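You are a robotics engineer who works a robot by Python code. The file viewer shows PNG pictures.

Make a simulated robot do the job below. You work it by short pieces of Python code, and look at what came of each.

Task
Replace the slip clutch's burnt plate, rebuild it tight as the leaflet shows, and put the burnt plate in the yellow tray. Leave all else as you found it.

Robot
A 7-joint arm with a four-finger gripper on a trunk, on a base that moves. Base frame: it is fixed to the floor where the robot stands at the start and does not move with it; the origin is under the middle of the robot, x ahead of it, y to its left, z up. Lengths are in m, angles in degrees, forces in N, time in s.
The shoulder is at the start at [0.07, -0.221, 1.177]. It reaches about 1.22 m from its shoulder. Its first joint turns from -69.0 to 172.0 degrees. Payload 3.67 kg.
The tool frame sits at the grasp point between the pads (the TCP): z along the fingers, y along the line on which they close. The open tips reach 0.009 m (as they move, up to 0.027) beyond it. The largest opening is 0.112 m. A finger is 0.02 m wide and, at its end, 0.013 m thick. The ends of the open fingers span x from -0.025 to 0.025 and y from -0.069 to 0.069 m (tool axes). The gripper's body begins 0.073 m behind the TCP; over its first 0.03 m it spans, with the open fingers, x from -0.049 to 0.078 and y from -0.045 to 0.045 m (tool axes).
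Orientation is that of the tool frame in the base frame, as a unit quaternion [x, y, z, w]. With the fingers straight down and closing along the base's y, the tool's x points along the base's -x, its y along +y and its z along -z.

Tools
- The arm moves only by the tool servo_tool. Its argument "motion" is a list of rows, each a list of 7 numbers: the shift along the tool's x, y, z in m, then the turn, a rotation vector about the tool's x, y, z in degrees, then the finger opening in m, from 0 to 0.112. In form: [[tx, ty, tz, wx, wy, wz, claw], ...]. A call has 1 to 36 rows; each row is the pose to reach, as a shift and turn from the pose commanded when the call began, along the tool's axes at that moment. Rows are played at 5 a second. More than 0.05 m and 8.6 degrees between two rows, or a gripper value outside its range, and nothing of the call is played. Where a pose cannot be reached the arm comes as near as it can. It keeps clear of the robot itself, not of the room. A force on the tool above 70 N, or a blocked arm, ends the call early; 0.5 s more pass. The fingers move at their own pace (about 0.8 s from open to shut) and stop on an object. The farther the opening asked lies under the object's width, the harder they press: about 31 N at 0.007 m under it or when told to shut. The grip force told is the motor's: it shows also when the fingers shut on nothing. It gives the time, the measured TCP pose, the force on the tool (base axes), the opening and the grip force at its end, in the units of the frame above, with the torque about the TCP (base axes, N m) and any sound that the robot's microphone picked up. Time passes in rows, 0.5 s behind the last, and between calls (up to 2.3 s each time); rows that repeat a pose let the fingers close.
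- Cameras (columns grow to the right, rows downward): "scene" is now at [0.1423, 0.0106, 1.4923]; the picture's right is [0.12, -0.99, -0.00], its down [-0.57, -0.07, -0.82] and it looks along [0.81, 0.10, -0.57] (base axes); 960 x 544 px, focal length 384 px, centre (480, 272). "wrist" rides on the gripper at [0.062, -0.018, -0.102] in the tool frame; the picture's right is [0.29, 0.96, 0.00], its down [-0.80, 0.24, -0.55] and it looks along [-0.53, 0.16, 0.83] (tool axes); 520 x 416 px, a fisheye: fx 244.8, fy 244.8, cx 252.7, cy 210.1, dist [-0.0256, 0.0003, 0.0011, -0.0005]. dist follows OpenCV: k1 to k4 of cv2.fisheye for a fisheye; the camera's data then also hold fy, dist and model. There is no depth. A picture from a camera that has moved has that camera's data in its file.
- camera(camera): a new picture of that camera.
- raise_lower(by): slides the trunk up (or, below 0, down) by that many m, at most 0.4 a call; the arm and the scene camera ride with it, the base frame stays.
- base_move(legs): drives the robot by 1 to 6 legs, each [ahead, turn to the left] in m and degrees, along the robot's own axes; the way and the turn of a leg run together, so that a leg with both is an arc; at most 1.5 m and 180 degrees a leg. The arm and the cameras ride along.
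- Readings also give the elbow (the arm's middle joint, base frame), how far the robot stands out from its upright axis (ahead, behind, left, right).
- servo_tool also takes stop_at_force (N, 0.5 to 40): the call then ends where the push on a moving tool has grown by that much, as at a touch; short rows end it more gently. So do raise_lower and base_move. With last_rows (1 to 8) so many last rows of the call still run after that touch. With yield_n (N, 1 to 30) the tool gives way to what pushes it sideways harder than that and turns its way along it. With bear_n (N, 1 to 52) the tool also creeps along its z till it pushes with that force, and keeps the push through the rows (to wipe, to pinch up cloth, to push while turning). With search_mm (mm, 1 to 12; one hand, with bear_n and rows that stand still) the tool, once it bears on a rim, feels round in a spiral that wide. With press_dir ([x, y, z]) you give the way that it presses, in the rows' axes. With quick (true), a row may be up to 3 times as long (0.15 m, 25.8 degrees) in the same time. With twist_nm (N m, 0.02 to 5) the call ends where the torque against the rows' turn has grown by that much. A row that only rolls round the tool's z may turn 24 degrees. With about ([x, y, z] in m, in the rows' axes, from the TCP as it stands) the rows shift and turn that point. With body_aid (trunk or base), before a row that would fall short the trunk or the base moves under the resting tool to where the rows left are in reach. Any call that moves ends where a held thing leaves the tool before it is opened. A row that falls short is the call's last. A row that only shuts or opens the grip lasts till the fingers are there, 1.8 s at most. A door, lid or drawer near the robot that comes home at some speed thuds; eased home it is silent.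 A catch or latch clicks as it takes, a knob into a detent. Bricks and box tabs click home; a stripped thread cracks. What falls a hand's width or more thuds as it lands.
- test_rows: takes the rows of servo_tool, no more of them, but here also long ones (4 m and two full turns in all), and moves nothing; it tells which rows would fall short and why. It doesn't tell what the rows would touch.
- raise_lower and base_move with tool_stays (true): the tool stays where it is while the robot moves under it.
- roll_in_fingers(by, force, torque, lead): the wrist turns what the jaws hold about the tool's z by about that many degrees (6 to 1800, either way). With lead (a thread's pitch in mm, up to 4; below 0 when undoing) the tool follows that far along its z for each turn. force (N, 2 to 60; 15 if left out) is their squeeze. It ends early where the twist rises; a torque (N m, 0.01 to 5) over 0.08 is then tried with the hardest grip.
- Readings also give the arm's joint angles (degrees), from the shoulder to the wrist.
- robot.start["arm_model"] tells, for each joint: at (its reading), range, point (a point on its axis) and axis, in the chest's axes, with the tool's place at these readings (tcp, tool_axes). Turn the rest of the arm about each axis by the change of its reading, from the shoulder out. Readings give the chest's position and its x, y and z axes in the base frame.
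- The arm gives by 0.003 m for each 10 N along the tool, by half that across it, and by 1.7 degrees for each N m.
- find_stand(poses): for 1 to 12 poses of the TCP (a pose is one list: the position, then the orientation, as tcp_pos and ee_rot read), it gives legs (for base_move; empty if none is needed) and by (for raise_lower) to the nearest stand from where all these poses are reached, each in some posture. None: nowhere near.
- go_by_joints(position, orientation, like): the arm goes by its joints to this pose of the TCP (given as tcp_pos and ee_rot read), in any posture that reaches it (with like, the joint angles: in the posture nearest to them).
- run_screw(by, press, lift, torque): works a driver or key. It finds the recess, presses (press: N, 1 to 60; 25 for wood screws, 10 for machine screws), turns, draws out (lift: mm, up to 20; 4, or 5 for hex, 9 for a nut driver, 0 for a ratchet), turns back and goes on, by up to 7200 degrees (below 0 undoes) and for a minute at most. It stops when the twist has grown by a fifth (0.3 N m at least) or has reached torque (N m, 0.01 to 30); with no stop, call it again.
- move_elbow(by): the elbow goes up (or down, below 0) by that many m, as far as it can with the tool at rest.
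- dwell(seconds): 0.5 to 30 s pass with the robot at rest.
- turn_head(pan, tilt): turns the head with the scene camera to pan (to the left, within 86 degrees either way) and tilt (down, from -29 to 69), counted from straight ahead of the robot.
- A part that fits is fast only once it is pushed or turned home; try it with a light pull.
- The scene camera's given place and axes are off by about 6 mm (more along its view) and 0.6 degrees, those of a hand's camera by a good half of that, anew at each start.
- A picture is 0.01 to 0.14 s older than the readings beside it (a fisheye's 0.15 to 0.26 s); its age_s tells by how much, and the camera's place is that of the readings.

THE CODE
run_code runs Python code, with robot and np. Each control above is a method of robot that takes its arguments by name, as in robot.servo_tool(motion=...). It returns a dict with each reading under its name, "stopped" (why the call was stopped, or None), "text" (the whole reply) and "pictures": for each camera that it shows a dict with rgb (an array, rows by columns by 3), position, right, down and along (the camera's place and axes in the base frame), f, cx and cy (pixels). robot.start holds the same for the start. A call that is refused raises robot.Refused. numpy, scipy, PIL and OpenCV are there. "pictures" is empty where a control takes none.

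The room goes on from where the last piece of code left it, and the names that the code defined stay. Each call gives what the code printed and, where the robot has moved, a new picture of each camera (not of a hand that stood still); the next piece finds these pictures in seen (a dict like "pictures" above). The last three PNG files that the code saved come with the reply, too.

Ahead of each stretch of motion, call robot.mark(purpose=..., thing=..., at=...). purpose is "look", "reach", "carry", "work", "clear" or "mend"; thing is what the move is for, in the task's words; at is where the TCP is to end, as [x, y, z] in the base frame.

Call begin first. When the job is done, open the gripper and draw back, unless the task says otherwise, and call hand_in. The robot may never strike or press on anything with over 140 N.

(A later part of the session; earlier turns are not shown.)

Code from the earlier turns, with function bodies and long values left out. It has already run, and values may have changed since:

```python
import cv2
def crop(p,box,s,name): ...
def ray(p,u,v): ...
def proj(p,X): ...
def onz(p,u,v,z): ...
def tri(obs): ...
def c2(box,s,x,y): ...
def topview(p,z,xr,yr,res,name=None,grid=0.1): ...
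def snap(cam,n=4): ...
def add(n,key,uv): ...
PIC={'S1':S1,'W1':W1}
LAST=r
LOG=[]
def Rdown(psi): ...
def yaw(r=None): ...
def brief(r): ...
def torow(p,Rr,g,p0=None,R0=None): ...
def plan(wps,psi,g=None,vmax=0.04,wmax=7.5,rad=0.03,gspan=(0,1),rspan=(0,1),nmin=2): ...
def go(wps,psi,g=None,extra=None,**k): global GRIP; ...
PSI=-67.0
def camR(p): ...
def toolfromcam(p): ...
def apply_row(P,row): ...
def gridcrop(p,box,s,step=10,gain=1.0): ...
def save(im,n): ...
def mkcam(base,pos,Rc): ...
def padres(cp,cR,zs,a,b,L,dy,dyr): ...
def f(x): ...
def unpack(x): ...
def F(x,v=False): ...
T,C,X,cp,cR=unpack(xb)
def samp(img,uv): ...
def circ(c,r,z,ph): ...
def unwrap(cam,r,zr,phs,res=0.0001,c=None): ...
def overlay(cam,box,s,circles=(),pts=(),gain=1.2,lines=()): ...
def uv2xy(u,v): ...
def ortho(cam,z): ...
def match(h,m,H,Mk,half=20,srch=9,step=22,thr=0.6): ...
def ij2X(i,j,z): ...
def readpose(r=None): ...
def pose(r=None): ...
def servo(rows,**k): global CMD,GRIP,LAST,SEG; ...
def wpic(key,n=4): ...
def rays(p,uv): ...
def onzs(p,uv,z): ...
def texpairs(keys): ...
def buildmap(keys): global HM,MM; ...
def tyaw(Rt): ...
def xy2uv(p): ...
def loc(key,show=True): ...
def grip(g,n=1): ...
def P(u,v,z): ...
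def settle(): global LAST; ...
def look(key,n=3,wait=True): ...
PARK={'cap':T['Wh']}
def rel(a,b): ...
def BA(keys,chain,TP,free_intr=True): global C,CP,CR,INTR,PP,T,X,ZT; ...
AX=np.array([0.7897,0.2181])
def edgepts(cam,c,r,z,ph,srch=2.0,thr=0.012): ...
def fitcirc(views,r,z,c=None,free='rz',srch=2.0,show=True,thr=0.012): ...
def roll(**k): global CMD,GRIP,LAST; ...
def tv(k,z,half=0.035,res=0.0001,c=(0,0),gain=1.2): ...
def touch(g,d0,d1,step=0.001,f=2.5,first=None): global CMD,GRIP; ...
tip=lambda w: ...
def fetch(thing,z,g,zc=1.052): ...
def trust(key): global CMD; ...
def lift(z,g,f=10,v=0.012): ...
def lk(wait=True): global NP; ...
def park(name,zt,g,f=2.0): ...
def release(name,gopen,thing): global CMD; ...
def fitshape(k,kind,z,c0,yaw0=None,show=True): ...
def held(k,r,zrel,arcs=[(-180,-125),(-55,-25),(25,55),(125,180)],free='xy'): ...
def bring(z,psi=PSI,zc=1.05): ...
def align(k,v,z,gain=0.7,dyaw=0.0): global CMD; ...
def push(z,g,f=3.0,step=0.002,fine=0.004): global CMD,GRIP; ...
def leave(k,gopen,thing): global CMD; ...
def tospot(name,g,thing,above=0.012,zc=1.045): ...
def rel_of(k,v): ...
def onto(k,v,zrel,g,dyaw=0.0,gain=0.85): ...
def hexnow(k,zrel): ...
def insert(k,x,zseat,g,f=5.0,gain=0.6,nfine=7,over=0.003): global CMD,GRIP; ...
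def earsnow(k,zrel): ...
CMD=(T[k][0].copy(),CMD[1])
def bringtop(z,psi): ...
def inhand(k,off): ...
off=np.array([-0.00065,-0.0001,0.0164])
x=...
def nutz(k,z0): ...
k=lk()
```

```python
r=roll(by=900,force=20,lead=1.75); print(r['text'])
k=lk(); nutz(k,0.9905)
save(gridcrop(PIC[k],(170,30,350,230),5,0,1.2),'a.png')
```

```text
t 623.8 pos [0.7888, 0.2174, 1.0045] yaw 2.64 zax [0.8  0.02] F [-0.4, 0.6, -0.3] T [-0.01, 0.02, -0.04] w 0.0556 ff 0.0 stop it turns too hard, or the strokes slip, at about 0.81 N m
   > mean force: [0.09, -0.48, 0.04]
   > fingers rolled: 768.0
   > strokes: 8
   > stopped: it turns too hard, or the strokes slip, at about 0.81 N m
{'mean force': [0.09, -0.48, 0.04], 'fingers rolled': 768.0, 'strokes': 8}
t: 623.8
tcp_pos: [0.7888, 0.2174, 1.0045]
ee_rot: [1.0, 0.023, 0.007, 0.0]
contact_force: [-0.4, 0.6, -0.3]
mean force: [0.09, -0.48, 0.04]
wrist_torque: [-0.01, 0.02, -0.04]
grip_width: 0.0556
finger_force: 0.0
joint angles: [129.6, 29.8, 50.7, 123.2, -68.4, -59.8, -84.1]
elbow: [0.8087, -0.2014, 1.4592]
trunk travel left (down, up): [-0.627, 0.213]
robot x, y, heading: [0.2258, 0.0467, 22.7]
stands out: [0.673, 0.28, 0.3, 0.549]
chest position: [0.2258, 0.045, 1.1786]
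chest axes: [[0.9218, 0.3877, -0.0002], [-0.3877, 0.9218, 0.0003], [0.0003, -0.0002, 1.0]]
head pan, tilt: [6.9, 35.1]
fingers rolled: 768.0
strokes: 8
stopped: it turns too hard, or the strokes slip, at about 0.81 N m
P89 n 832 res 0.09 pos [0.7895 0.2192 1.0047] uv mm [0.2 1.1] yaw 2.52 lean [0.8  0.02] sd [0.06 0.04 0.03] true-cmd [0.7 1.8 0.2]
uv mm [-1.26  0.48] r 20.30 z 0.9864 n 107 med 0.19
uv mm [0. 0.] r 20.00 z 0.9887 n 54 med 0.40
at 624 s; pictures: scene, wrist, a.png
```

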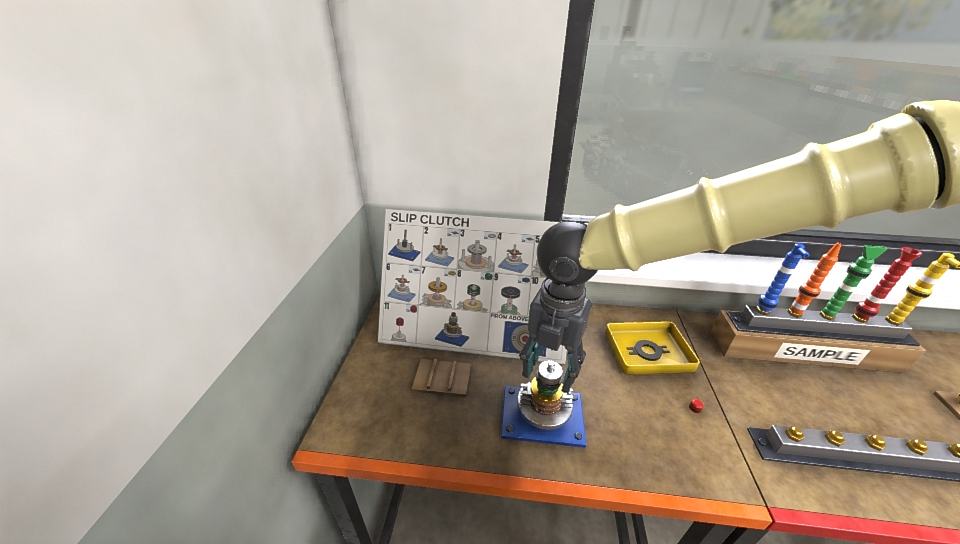

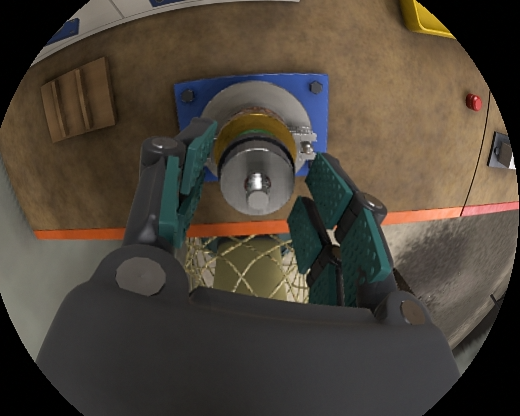

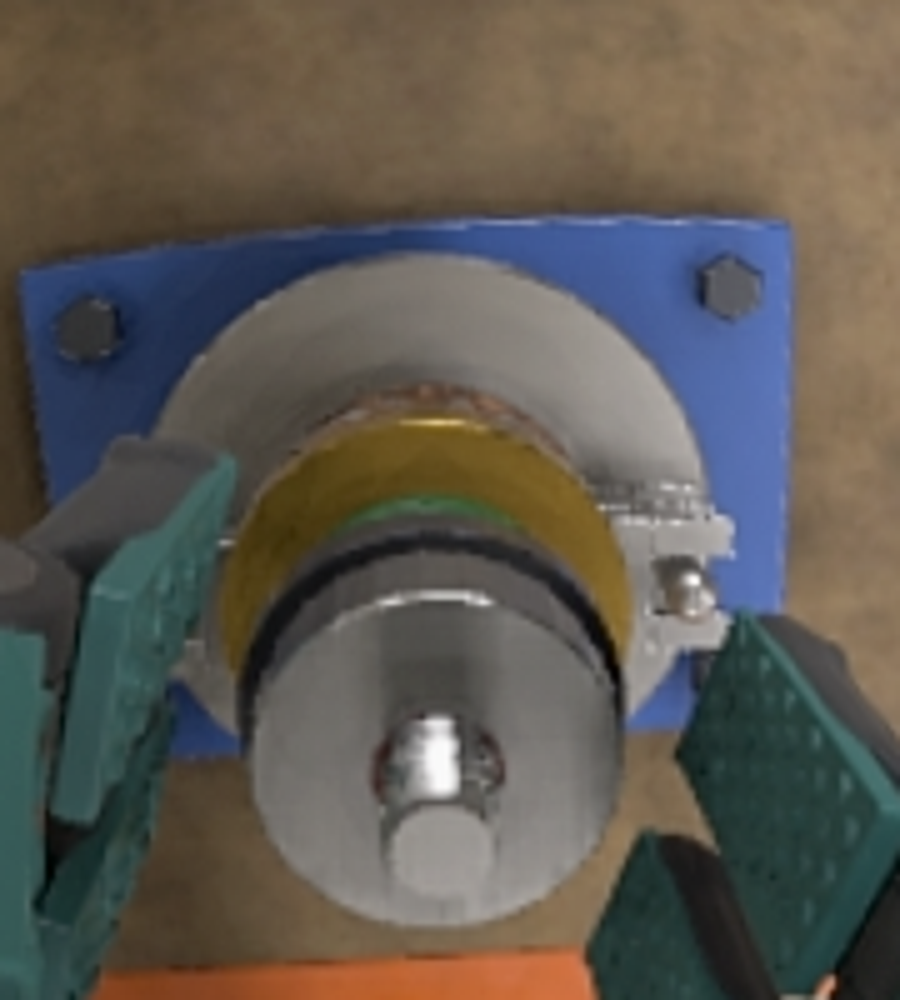

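```python
trust(k); GRIP=0.0556
robot.mark(purpose="work",thing="knurled nut",at=list(P(0,0,1.0058)))
go([P(0,0.0005,1.0058)],2.5,0.046,nmin=1)
grip(0.0,2); brief(LAST); y0=yaw(LAST)
r=servo([[0,0,0,0,0,a,0.0] for a in np.arange(1.5,19,1.5)],twist_nm=1.1)
print('turned',y0-yaw(r)); print(r['text'])
```

```text
t 625.2 pos [0.7894, 0.2175, 1.0061] yaw 2.52 zax [-0.23 -0.12] F [0.1, 0.3, -1.0] T [-0.01, -0.01, -0.01] w 0.0459 ff 0.0 stop None
   > joints allow a turn about the tool's z of: [290.0, -90.0]
   cmd [0.7895 0.2186 1.0058] read-cmd mm [-0.1 -1.1  0.3]
t 626.1 pos [0.7896, 0.2173, 1.0059] yaw 2.52 zax [-0.23 -0.01] F [0.9, 3.3, 0.5] T [0.4, -0.03, 0.02] w 0.0375 ff 31.0 stop None
   > mean force: [0.98, 1.81, 0.54]
   > joints allow a turn about the tool's z of: [290.0, -90.0]
   cmd [0.7895 0.2186 1.0058] read-cmd mm [ 0.1 -1.3  0.1]
t 626.1 pos [0.7896, 0.2173, 1.0059] yaw 2.52 zax [-0.23 -0.01] F [0.9, 3.3, 0.5] T [0.4, -0.03, 0.02] w 0.0375 ff 31.0 stop None
   > mean force: [0.98, 1.81, 0.54]
   > joints allow a turn about the tool's z of: [290.0, -90.0]
t 629.6 pos [0.7899, 0.2173, 1.0058] yaw -13.67 zax [0.25 0.2 ] F [2.9, 0.6, 1.0] T [0.03, -0.06, 0.87] w 0.0375 ff 30.9 stop None
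   > joints allow a turn about the tool's z of: [270.0, -110.0]
   cmd [0.7895 0.2186 1.0058] read-cmd mm [ 0.4 -1.3  0. ]
turned 16.188407747644845
t: 629.6
tcp_pos: [0.7899, 0.2173, 1.0058]
ee_rot: [0.993, -0.119, 0.002, -0.002]
contact_force: [2.9, 0.6, 1.0]
wrist_torque: [0.03, -0.06, 0.87]
grip_width: 0.0375
finger_force: 30.9
joint angles: [131.3, 28.9, 48.7, 123.0, -66.3, -57.9, -69.4]
elbow: [0.8026, -0.1975, 1.4693]
joints allow a turn about the tool's z of: [270.0, -110.0]
trunk travel left (down, up): [-0.627, 0.213]
robot x, y, heading: [0.2258, 0.0467, 22.7]
stands out: [0.669, 0.28, 0.3, 0.542]
chest position: [0.2256, 0.0451, 1.1778]
chest axes: [[0.9218, 0.3876, -0.0004], [-0.3876, 0.9218, 0.0005], [0.0005, -0.0003, 1.0]]
head pan, tilt: [6.9, 35.1]
at 630 s; pictures: scene, wrist
```

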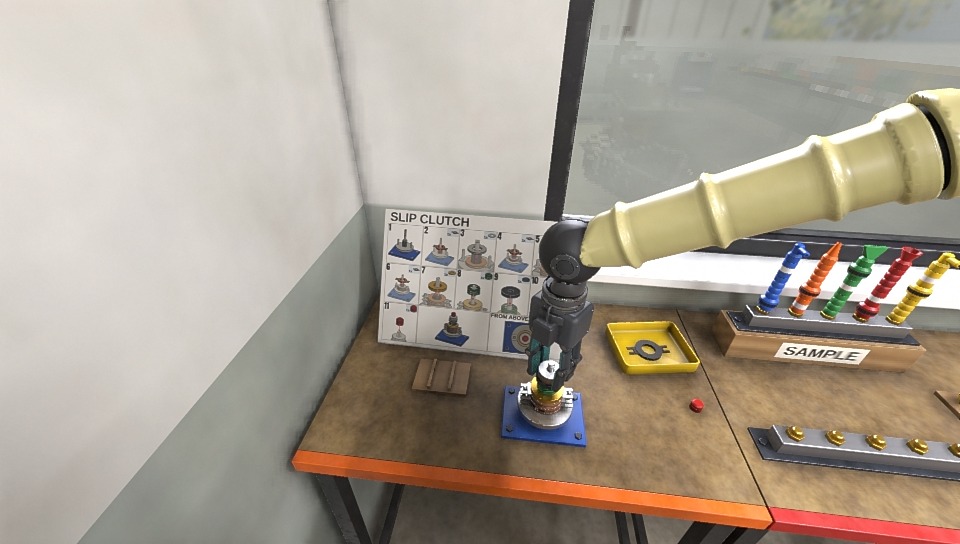

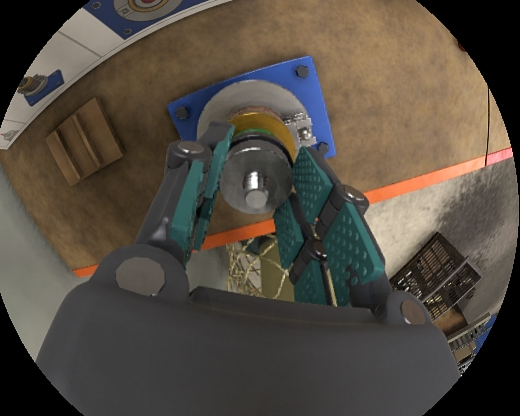

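```python
wpic('Q1',16); loc('Q1')
def hp(k,z=0.9895):
    im=tv(k,z,0.024,0.00007,gain=1.0).astype(np.float32); g=np.log(im.mean(-1)+1)
    h=cv2.GaussianBlur(g,(0,0),2)-cv2.GaussianBlur(g,(0,0),14)
    return np.clip(128+h*4500,0,255).astype(np.uint8)
save(np.hstack([hp('P89'),hp('Q1')]),'a.png')
save(np.hstack([hp('Wj'),hp('Wk',0.9915)]),'b.png')
save(np.hstack([tv('P89',0.9895,0.024,0.00007),tv('Q1',0.9895,0.024,0.00007)]),'c.png')
```

```text
Q1 n 833 res 0.08 pos [0.7898 0.2183 1.0058] uv mm [0.2 0.1] yaw -12.68 lean [0.19 0.22] sd [0.06 0.04 0.03] true-cmd [ 0.3 -0.3  0. ]
at 630 s; pictures: a.png, b.png, c.png
```

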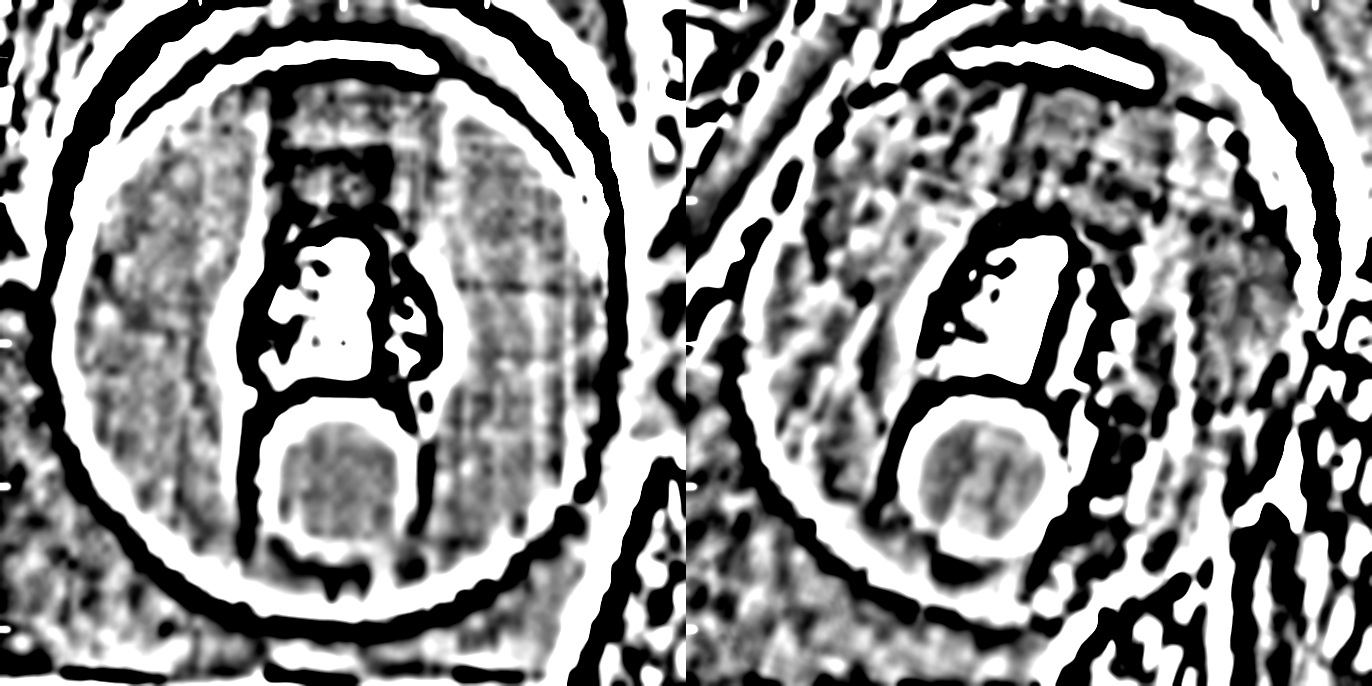

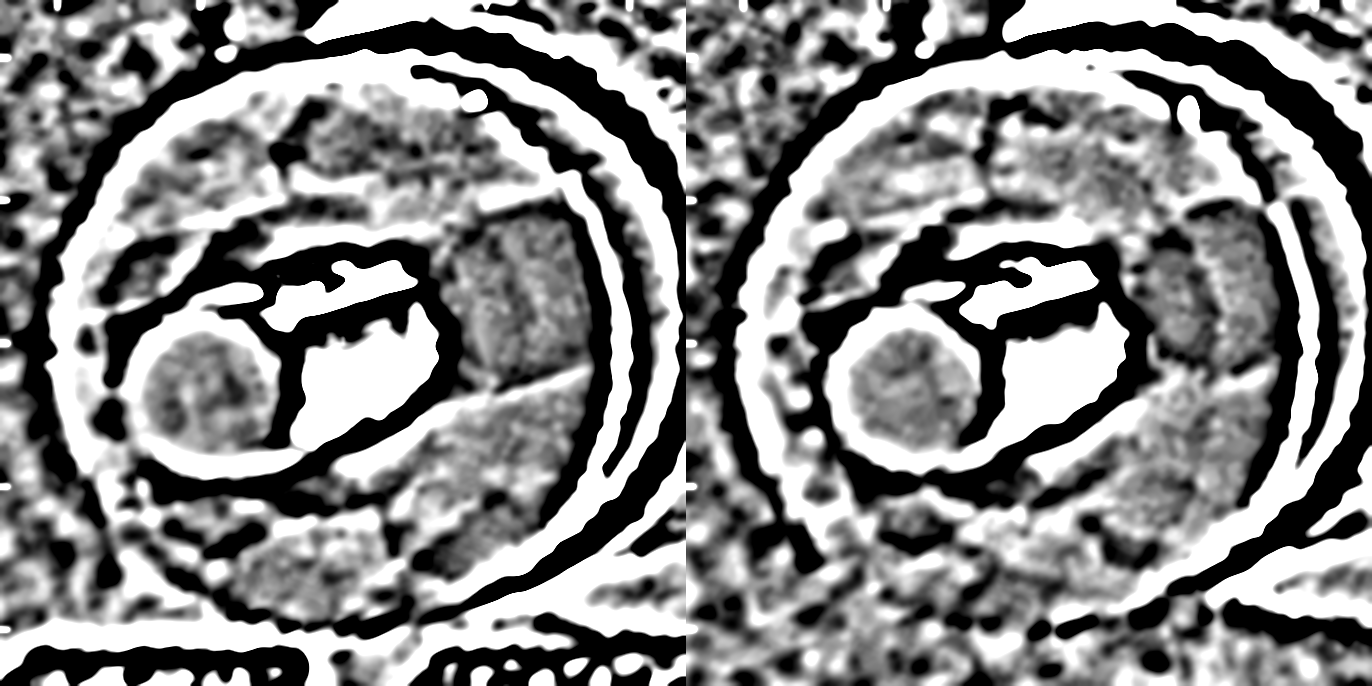

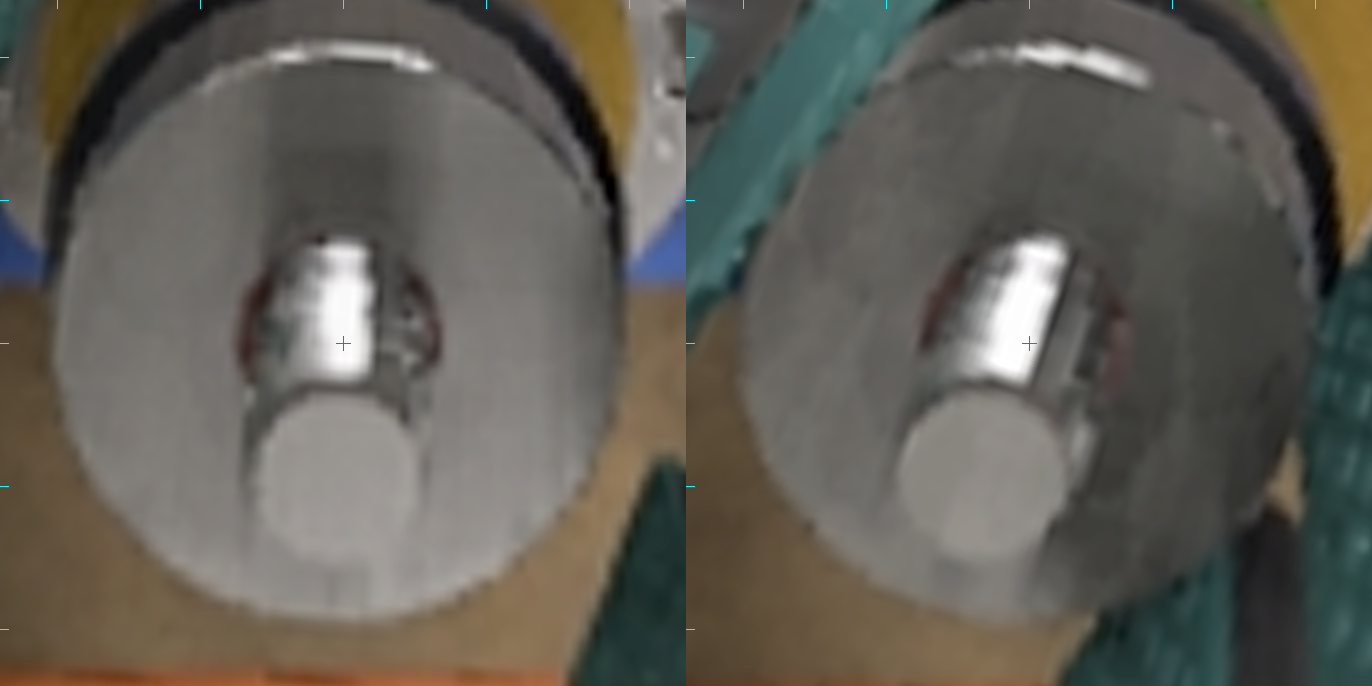

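```python
print(CMD[0], CMD[1].as_quat(), GRIP)
print(PARK['cap'], T['Wh'], T['Wd'])
```

```text
[0.7895 0.2186 1.0058] [ 0.9909 -0.1349  0.     -0.    ] 0.0
(array([ 0.9525, -0.0303,  0.8868]), Rotation.from_matrix(array([[ 0.3956, -0.9184,  0.0052],
                            [-0.9184, -0.3955,  0.0064],
                            [-0.0038, -0.0073, -1.    ]]))) (array([ 0.9527, -0.0323,  0.887 ]), Rotation.from_matrix(array([[ 0.3956, -0.9184,  0.0031],
                            [-0.9184, -0.3956,  0.0059],
                            [-0.0042, -0.0052, -1.    ]]))) (array([0.7891, 0.2185, 1.0264]), Rotation.from_matrix(array([[ 0.3934, -0.9194,  0.0027],
                            [-0.9194, -0.3933,  0.0037],
                            [-0.0024, -0.004 , -1.    ]])))
at 630 s; pictures: none, as the robot has not moved
```

```python
print(list(C.keys()))
sc=snap('scene'); save(sc['rgb'],'s.png')
w=snap('wrist'); save(np.hstack([w['rgb'],C['Wh']['rgb'],C['Wd']['rgb']]),'w.png')
print(LAST['text'])
import os; print(sorted(os.listdir('.')))
```

```text
['W1', 'Wa', 'Wb', 'S1', 'Wc', 'Wd', 'We', 'Wf', 'seen', 'Wg0', 'Wg', 'Wh', 'Wi0', 'Wi', 'Wj', 'Wk', 'Wl', 'Wm', 'Wn', 'Wo', 'Wp', 'Wq', 'Wr', 'Ws', 'P1', 'P2', 'P3', 'P4', 'P5', 'P6', 'P7', 'P8', 'P9', 'P10', 'P11', 'P12', 'P13', 'P14', 'P15', 'P16', 'P17', 'P18', 'P19', 'P20', 'P21', 'P22', 'P23', 'P24', 'P25', 'P26', 'P27', 'P28', 'P29', 'P30', 'P31', 'P32', 'P33', 'P34', 'P35', 'P36', 'P37', 'P38', 'P39', 'P40', 'P41', 'P42', 'P43', 'P44', 'P45', 'P46', 'P47', 'P48', 'P49', 'P50', 'P51', 'P52', 'P53', 'P54', 'P55', 'P56', 'P57', 'P58', 'P59', 'P60', 'P61', 'P62', 'P63', 'P64', 'P65', 'P66', 'P67', 'P68', 'P69', 'P70', 'P71', 'P72', 'P73', 'P74', 'P75', 'P76', 'P77', 'P78', 'P79', 'P80', 'P81', 'P82', 'P83', 'P84',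 'P85', 'P86', 'P87', 'P88', 'P89', 'Q1']
t: 629.6
tcp_pos: [0.7899, 0.2173, 1.0058]
ee_rot: [0.993, -0.119, 0.002, -0.002]
contact_force: [2.9, 0.6, 1.0]
wrist_torque: [0.03, -0.06, 0.87]
grip_width: 0.0375
finger_force: 30.9
joint angles: [131.3, 28.9, 48.7, 123.0, -66.3, -57.9, -69.4]
elbow: [0.8026, -0.1975, 1.4693]
joints allow a turn about the tool's z of: [270.0, -110.0]
trunk travel left (down, up): [-0.627, 0.213]
robot x, y, heading: [0.2258, 0.0467, 22.7]
stands out: [0.669, 0.28, 0.3, 0.542]
chest position: [0.2256, 0.0451, 1.1778]
chest axes: [[0.9218, 0.3876, -0.0004], [-0.3876, 0.9218, 0.0005], [0.0005, -0.0003, 1.0]]
head pan, tilt: [6.9, 35.1]
['.link', '.mark', '.new', '.shown', 'a.png', 'b.png', 'c.png', 'now.json', 'pics', 'printed.txt', 's.png', 'w.png']
at 630 s; pictures: s.png, w.png
```

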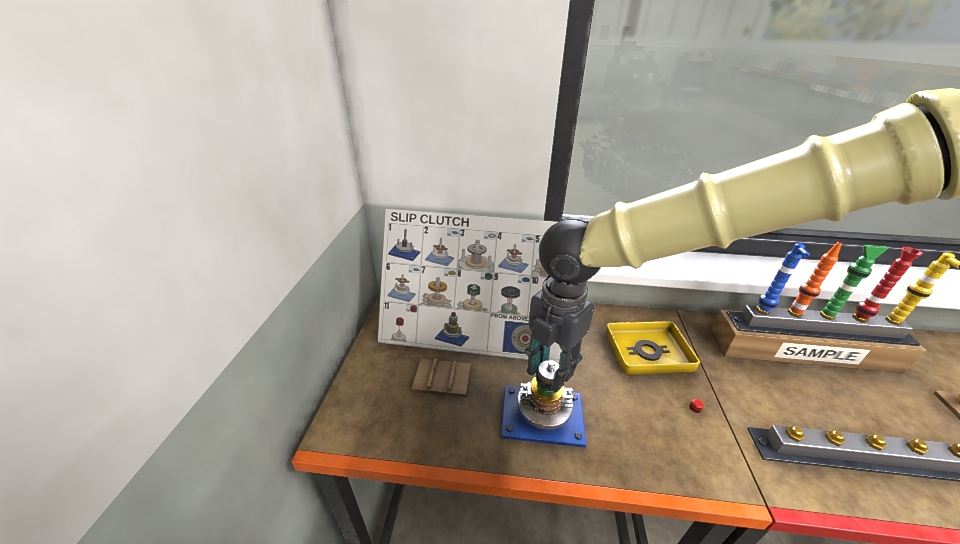

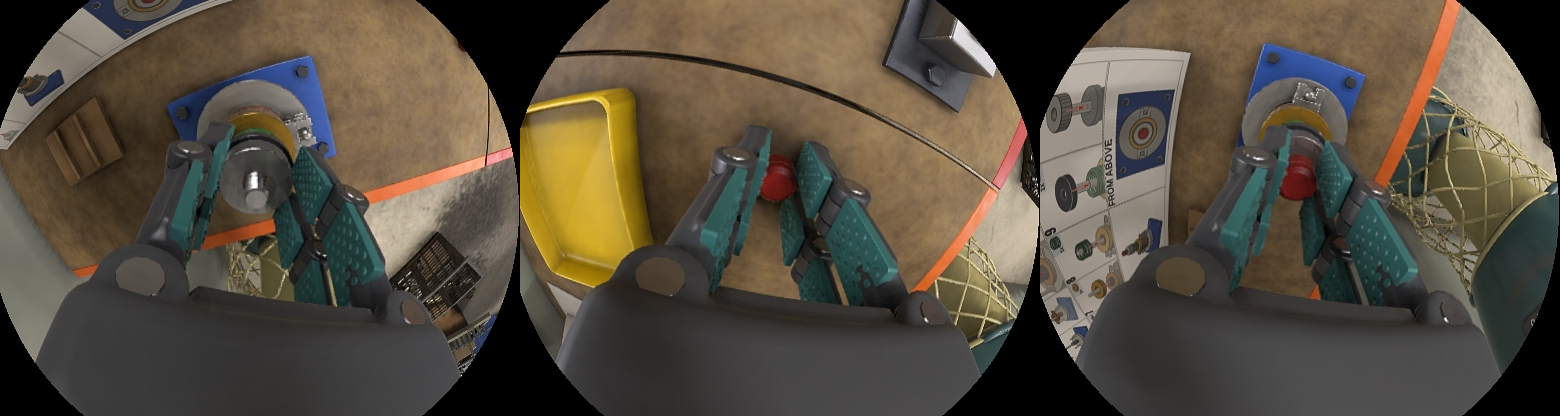

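```python
for k in ['Wi','Wj','Wk','P86','P87','P88','P89','Q1']:
    try:
        print(k, np.round(T[k][0],4), 'yaw %.1f'%tyaw(T[k][1]))
        nutz(k,0.990)
    except Exception as e: print(k,e)
save(np.hstack([tv(k,0.990,half=0.03) for k in ['Wj','P89','Q1']]),'a.png')
for l in LOG:
    if abs(l['wrist_torque'][2])>0.2: print(l['t'],l['wrist_torque'],l['grip_width'],l['finger_force'],l['stopped'])
```

```text
Wi [0.7895 0.2174 1.049 ] yaw -66.9
uv mm [-0.26  0.07] r 20.30 z 0.9896 n 99 med 0.20
uv mm [0. 0.] r 20.00 z 0.9906 n 48 med 0.20
Wj [0.7899 0.2198 1.0075] yaw -67.4
uv mm [-0.36  0.28] r 20.30 z 0.9893 n 108 med 0.22
uv mm [0. 0.] r 20.00 z 0.9902 n 53 med 0.20
Wk [0.7899 0.218  1.0092] yaw -66.8
uv mm [0.01 0.14] r 20.30 z 0.9914 n 107 med 0.21
uv mm [0. 0.] r 20.00 z 0.9921 n 54 med 0.15
P86 [0.7893 0.2181 1.0124] yaw -67.1
uv mm [ 0.48 -1.39] r 20.30 z 0.9917 n 55 med 0.44
uv mm [0. 0.] r 20.00 z 0.9907 n 27 med 0.69
P87 [0.7891 0.2194 1.0104] yaw -67.2
uv mm [ 1.08 -1.62] r 20.30 z 0.9914 n 52 med 0.44
uv mm [0. 0.] r 20.00 z 0.9889 n 16 med 0.53
P88 [0.7891 0.2182 1.0095] yaw -67.7
uv mm [-0.11  0.19] r 20.30 z 0.9931 n 105 med 0.20
uv mm [0. 0.] r 20.00 z 0.9904 n 15 med 0.69
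P89 [0.7895 0.2192 1.0047] yaw 2.5
uv mm [0.32 0.21] r 20.30 z 0.9886 n 99 med 0.21
uv mm [0. 0.] r 20.00 z 0.9887 n 54 med 0.39
Q1 [0.7898 0.2183 1.0058] yaw -12.7
uv mm [-1.57  0.87] r 20.30 z 0.9862 n 103 med 0.28
uv mm [0. 0.] r 20.00 z 0.9892 n 52 med 0.35
629.6 [0.03, -0.06, 0.87] 0.0375 30.9 None
at 630 s; pictures: a.png
```

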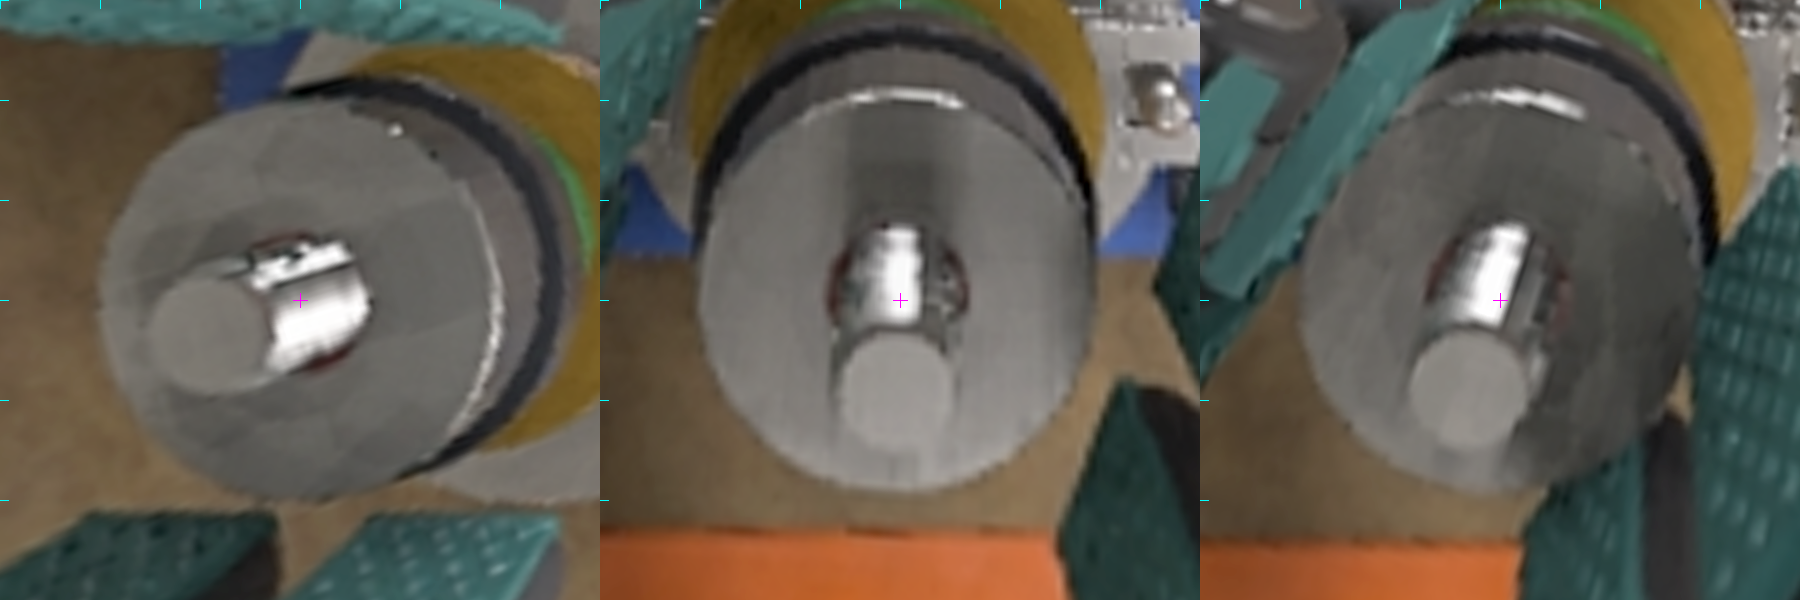

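```python
PARK['cap']=T['Wh']
capv=held('Wh',0.0105,0.0126,arcs=[(-180,-130),(-50,50),(130,180)],free='xy')
print('cap rel in Wh',rel_of('Wh',capv))
vd=held('Wd',0.0105,0.0126,arcs=[(-180,-130),(-50,50),(130,180)],free='xy')
print('cap rel in Wd',rel_of('Wd',vd))
leave('Q1',0.054,'knurled nut')
k=tospot('cap',0.038,'red cap',above=0.016)
print(k,T[k][0])
v=fitcirc([(C[k],[(-180,180)])],0.0105,capv[3],c=capv[:2],free='xy')
v2=fitcirc([(C[k],[(-180,180)])],0.0105,capv[3],c=v[:2],free='xyr')
print('rel',rel_of(k,v))
save(overlay(C[k],(190,110,330,250),6,circles=[(v[2],v[3],v[:2])]),'a.png')
```

```text
uv mm [  53.61 -295.31] r 10.50 z 0.8744 n 59 med 0.30
cap rel in Wh [ 0.0013 -0.0008  0.0126]
uv mm [ 0.11 -0.94] r 10.50 z 1.0138 n 62 med 0.25
cap rel in Wd [ 0.0016 -0.0004  0.0126]
t 630.2 pos [0.7891, 0.217, 1.0065] yaw -15.63 zax [-0.24 -0.08] F [-0.2, 0.3, -0.8] T [0.03, -0.04, -0.04] w 0.0542 ff 0.0 stop None
   > mean force: [0.96, 0.43, 0.05]
   > joints allow a turn about the tool's z of: [270.0, -110.0]
   cmd [0.7898 0.2183 1.0058] read-cmd mm [-0.7 -1.3  0.7]
t 633.6 pos [0.9524, -0.0333, 0.9035] yaw -67.00 zax [-0.1   0.06] F [0.1, 0.7, 0.4] T [-0.01, 0.02, 0.01] w 0.038 ff 0.0 stop None
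   > joints allow a turn about the tool's z of: [320.0, -130.0]
   cmd [ 0.9527 -0.0323  0.903 ] read-cmd mm [-0.3 -1.   0.5]
P90 n 112 res 0.07 pos [ 0.9522 -0.033   0.902 ] uv mm [  52.  -294.6] yaw -66.92 lean [0.01 0.08] sd [0.07 0.05 0.09] true-cmd [-0.5 -0.8 -1. ]
P90 [ 0.9522 -0.033   0.902 ]
uv mm [  52.93 -295.68] r 10.50 z 0.8744 n 113 med 0.29
uv mm [  53.09 -295.68] r 10.32 z 0.8744 n 112 med 0.22
rel [ 0.0012 -0.0009  0.0276]
at 634 s; pictures: scene, wrist, a.png
```

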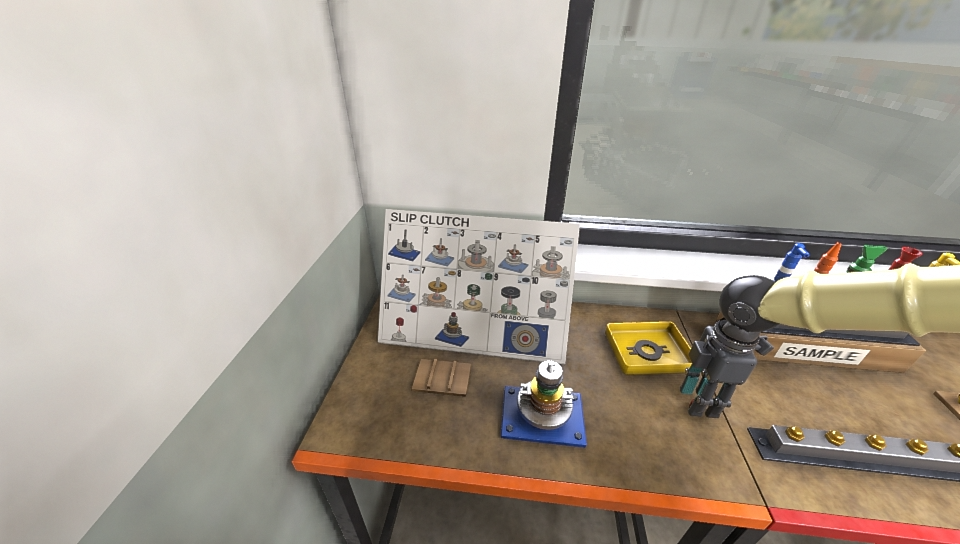

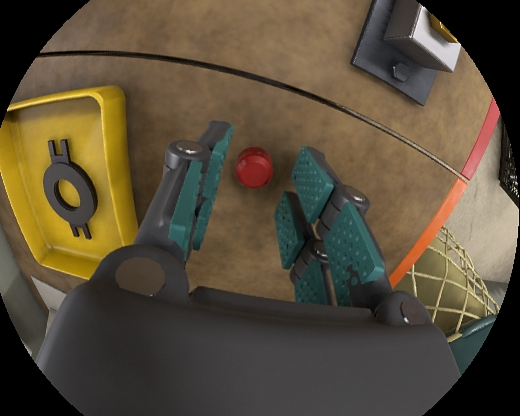

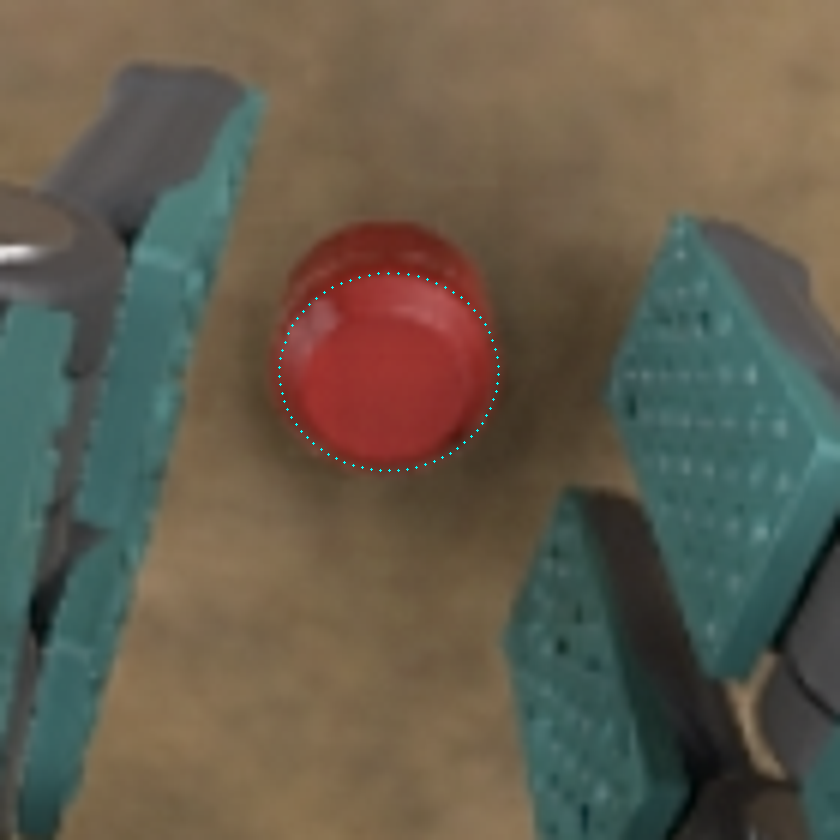

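```python
bias=AX-vd[:2]
vc=v.copy(); vc[:2]+=bias
robot.mark(purpose="reach",thing="red cap",at=[float(vc[0]),float(vc[1]),0.887])
k=onto(k,vc,0.0126,0.038,gain=0.7)
print(rel_of(k,vc))
```

```text
t 635.4 pos [0.9523, -0.0331, 0.8897] yaw -67.00 zax [-0.1   0.06] F [1.0, -1.1, 0.8] T [-0.04, 0.0, -0.02] w 0.038 ff 0.1 stop None
   > joints allow a turn about the tool's z of: [320.0, -130.0]
   cmd [ 0.9525 -0.033   0.887 ] read-cmd mm [-0.2 -0.1  2.7]
P91 n 94 res 0.07 pos [ 0.9518 -0.0331  0.8877] uv mm [  51.6 -294.5] yaw -66.91 lean [0.12 0.03] sd [0.07 0.05 0.09] true-cmd [-0.7 -0.1  0.6]
[ 0.0003 -0.0012  0.0133]
at 636 s; pictures: scene, wrist
```

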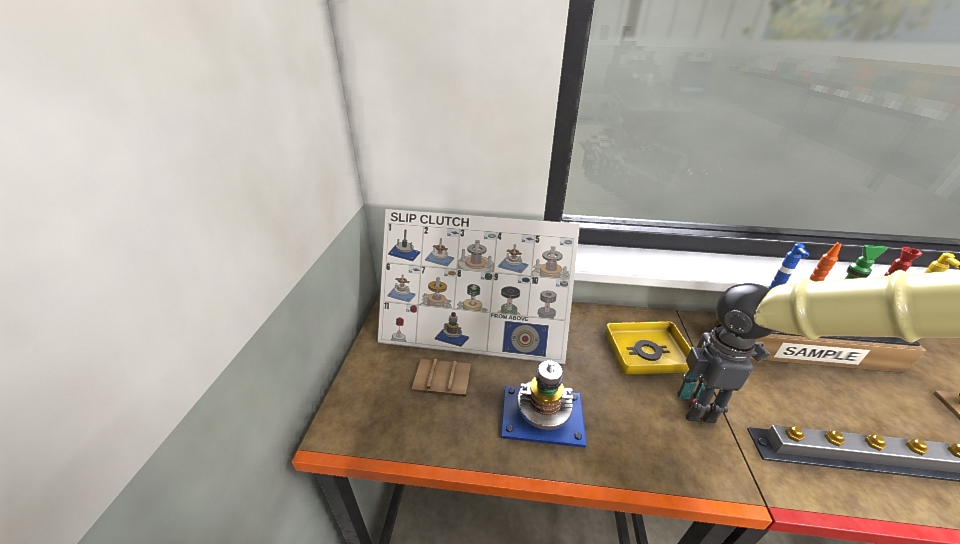

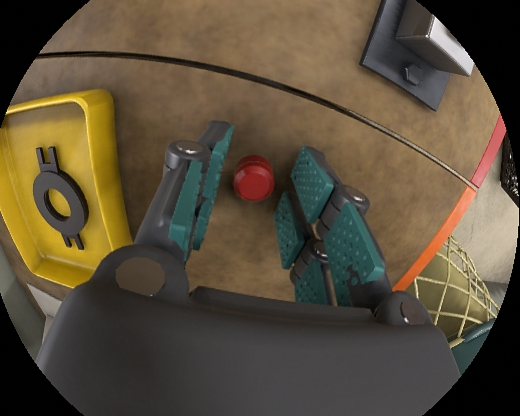

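```python
grip(0.008)
k=lk()
vh=held(k,0.0105,0.8744-0+0-0.8744+ (T[k][0][2]-0.8744),arcs=[(-180,-130),(-50,50),(130,180)],free='xy')
print('rel',rel_of(k,vh))
save(np.hstack([gridcrop(C[q],(210,130,310,230),6,10,1.3) for q in ['Wd','Wh',k]]),'a.png')
```

```text
t 636.6 pos [0.9524, -0.0328, 0.8895] yaw -67.00 zax [-0.19  0.13] F [-0.3, 0.2, -0.4] T [0.01, 0.01, 0.02] w 0.0193 ff 31.0 stop None
   > mean force: [-0.2, 0.17, 0.06]
   > joints allow a turn about the tool's z of: [320.0, -130.0]
   cmd [ 0.9525 -0.033   0.887 ] read-cmd mm [-0.1  0.2  2.5]
P92 n 101 res 0.06 pos [ 0.9522 -0.0328  0.8873] uv mm [  52.  -294.3] yaw -66.90 lean [0.02 0.06] sd [0.06 0.04 0.07] true-cmd [-0.4  0.3  0.2]
uv mm [  52.23 -294.65] r 10.50 z 0.8744 n 56 med 0.25
rel [ 0.0004 -0.0002  0.0129]
at 637 s; pictures: scene, wrist, a.png
```

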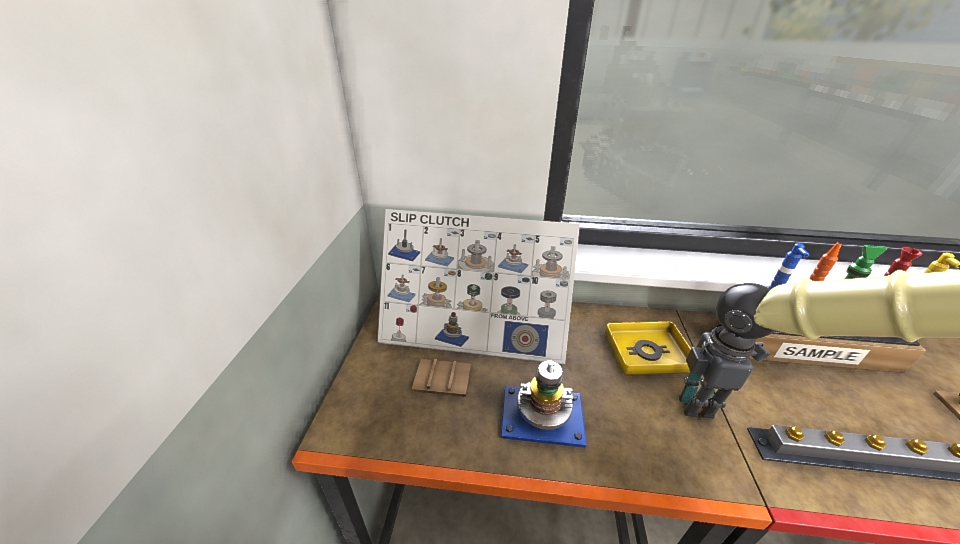

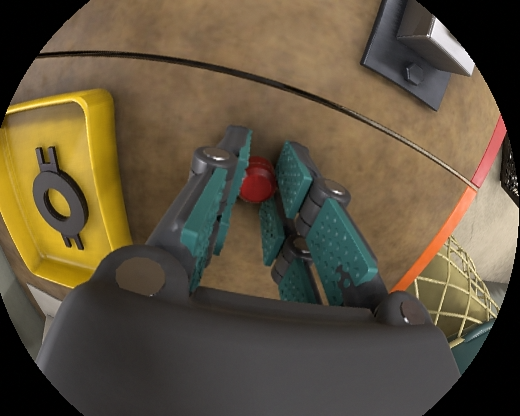

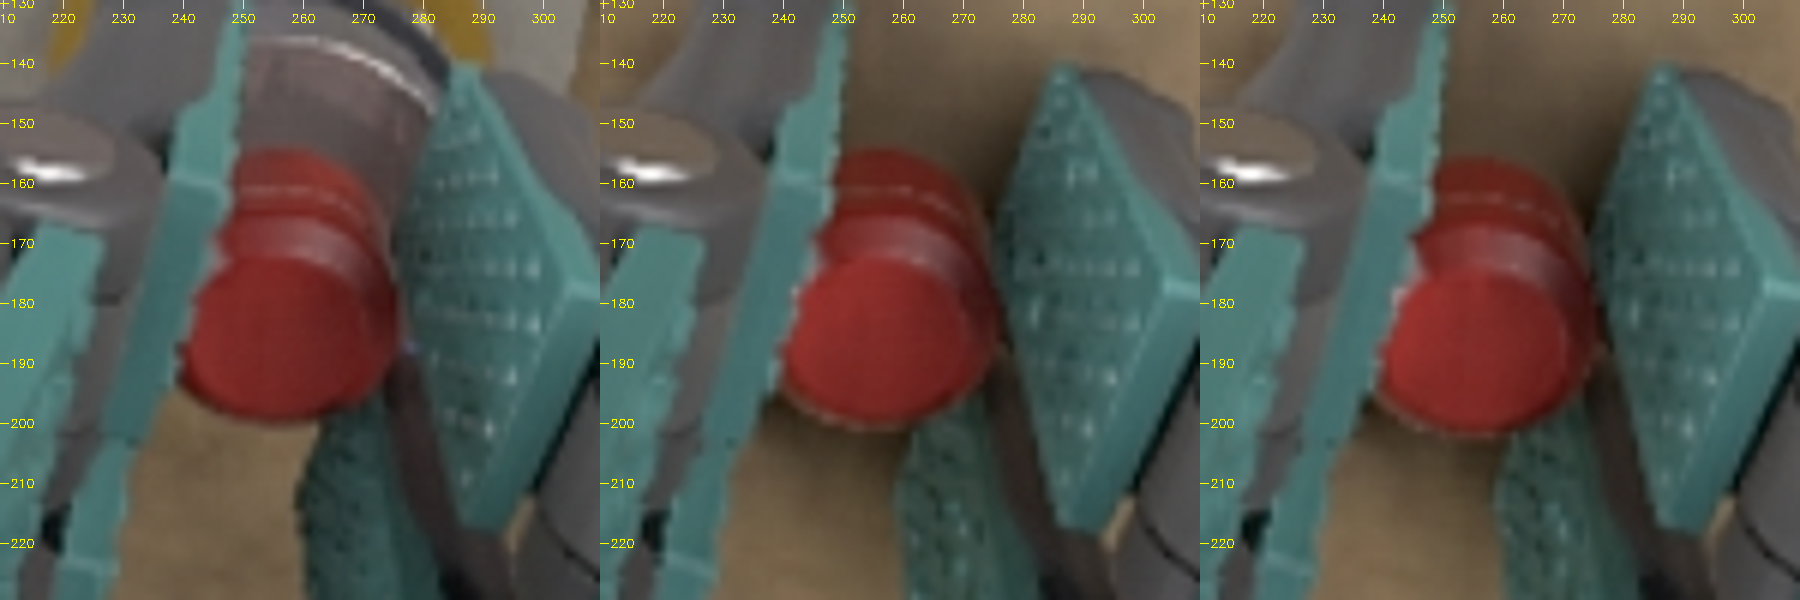

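```python
robot.mark(purpose="carry",thing="red cap",at=[float(AX[0]),float(AX[1]),1.027])
bringtop(1.041,CMD[1])
k=lk()
vh=held(k,0.0105,0.0129,arcs=[(-180,-130),(-50,50),(130,180)],free='xy')
print('rel',rel_of(k,vh))
xc=vh.copy(); xc[:2]+=bias; print('cap centre uv mm',xy2uv(xc[:2])*1000)
save(np.hstack([gridcrop(C[q],(200,100,320,230),5,10,1.3) for q in ['Wd','P92',k]]),'a.png')
```

```text
t 640.6 pos [0.7897, 0.2205, 1.0425] yaw -67.00 zax [-0.1   0.06] F [-0.1, 0.4, -0.2] T [0.04, 0.0, -0.01] w 0.0193 ff 30.8 stop None
   > joints allow a turn about the tool's z of: [230.0, -160.0]
   cmd [0.7897 0.2181 1.041 ] read-cmd mm [0.  2.4 1.5]
P93 n 425 res 0.03 pos [0.7893 0.2196 1.0427] uv mm [0.2 1.5] yaw -67.00 lean [0.04 0.03] sd [0.11 0.1  0.05] true-cmd [-0.4  1.5  1.7]
uv mm [0.55 1.19] r 10.50 z 1.0298 n 58 med 0.20
rel [ 0.0003 -0.0003  0.0129]
cap centre uv mm [0.4365 2.1282]
at 641 s; pictures: scene, wrist, a.png
```

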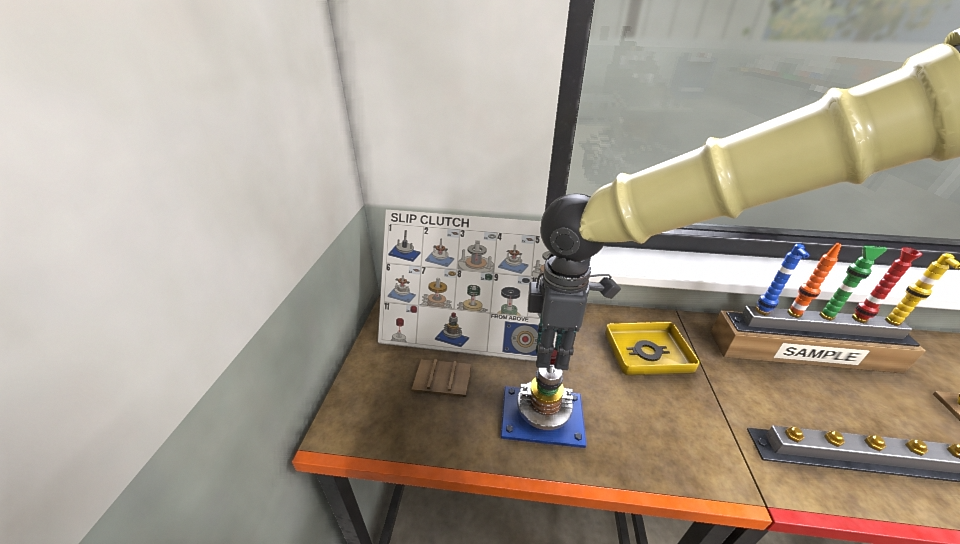

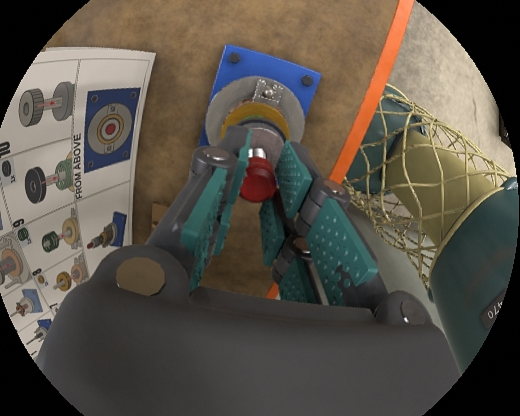

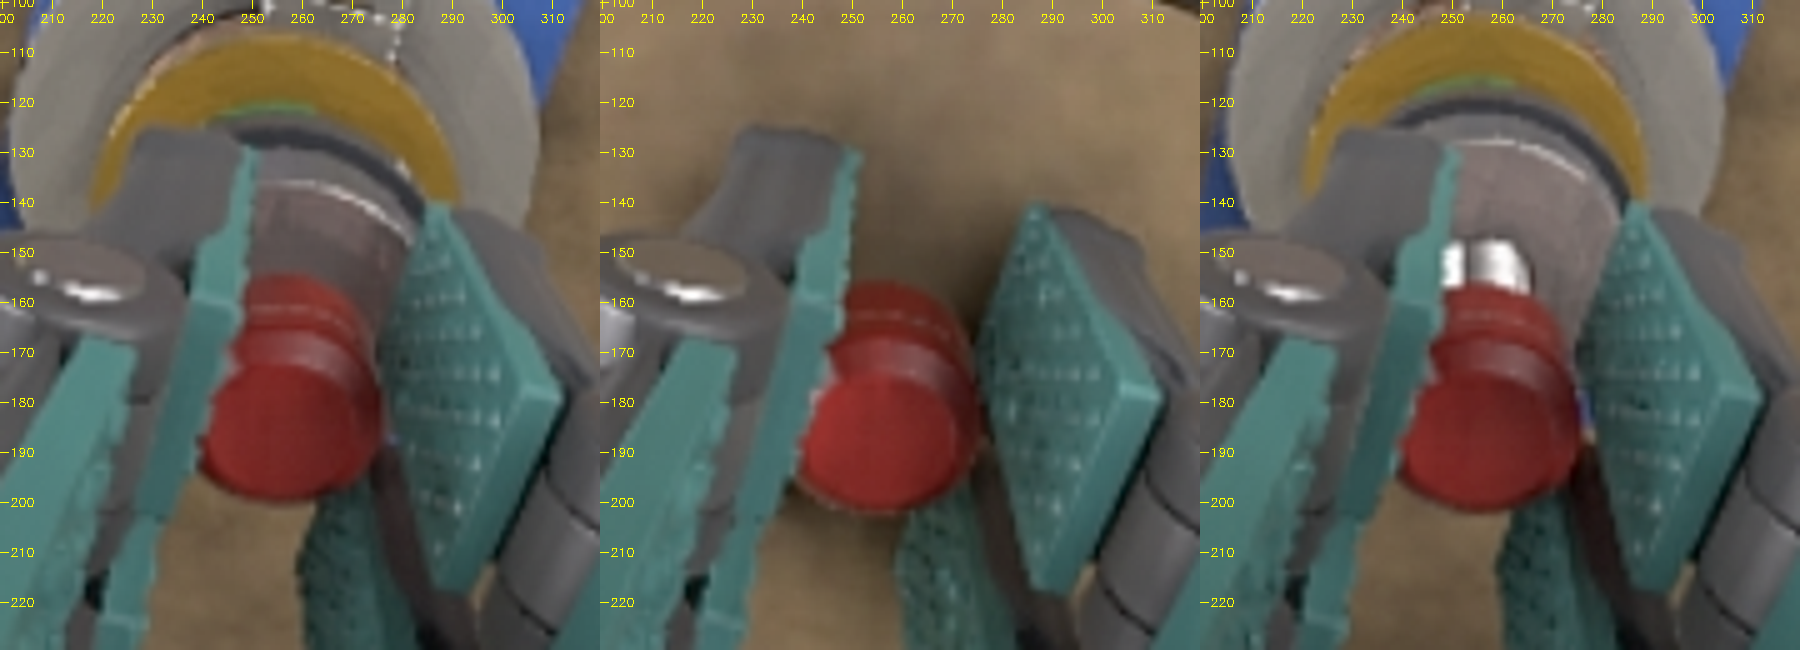

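```python
align(k,xc,1.0375,gain=0.75)
k=lk()
off=np.array([-0.0005,-0.0003,0.0129])
xc=inhand(k,off)
```

```text
t 641.8 pos [0.7903, 0.2171, 1.0372] yaw -67.00 zax [-0.19  0.13] F [0.4, 0.1, -0.1] T [0.03, 0.04, -0.03] w 0.0193 ff 30.9 stop None
   > joints allow a turn about the tool's z of: [230.0, -160.0]
   cmd [0.7896 0.218  1.0375] read-cmd mm [ 0.7 -0.9 -0.3]
P94 n 414 res 0.03 pos [0.7899 0.2172 1.0377] uv mm [-0.2 -0.9] yaw -67.00 lean [0.06 0.05] sd [0.11 0.1  0.05] true-cmd [ 0.3 -0.8  0.2]
   part uv mm [ 0.13 -0.43] z 1.0248
at 642 s; pictures: scene, wrist
```

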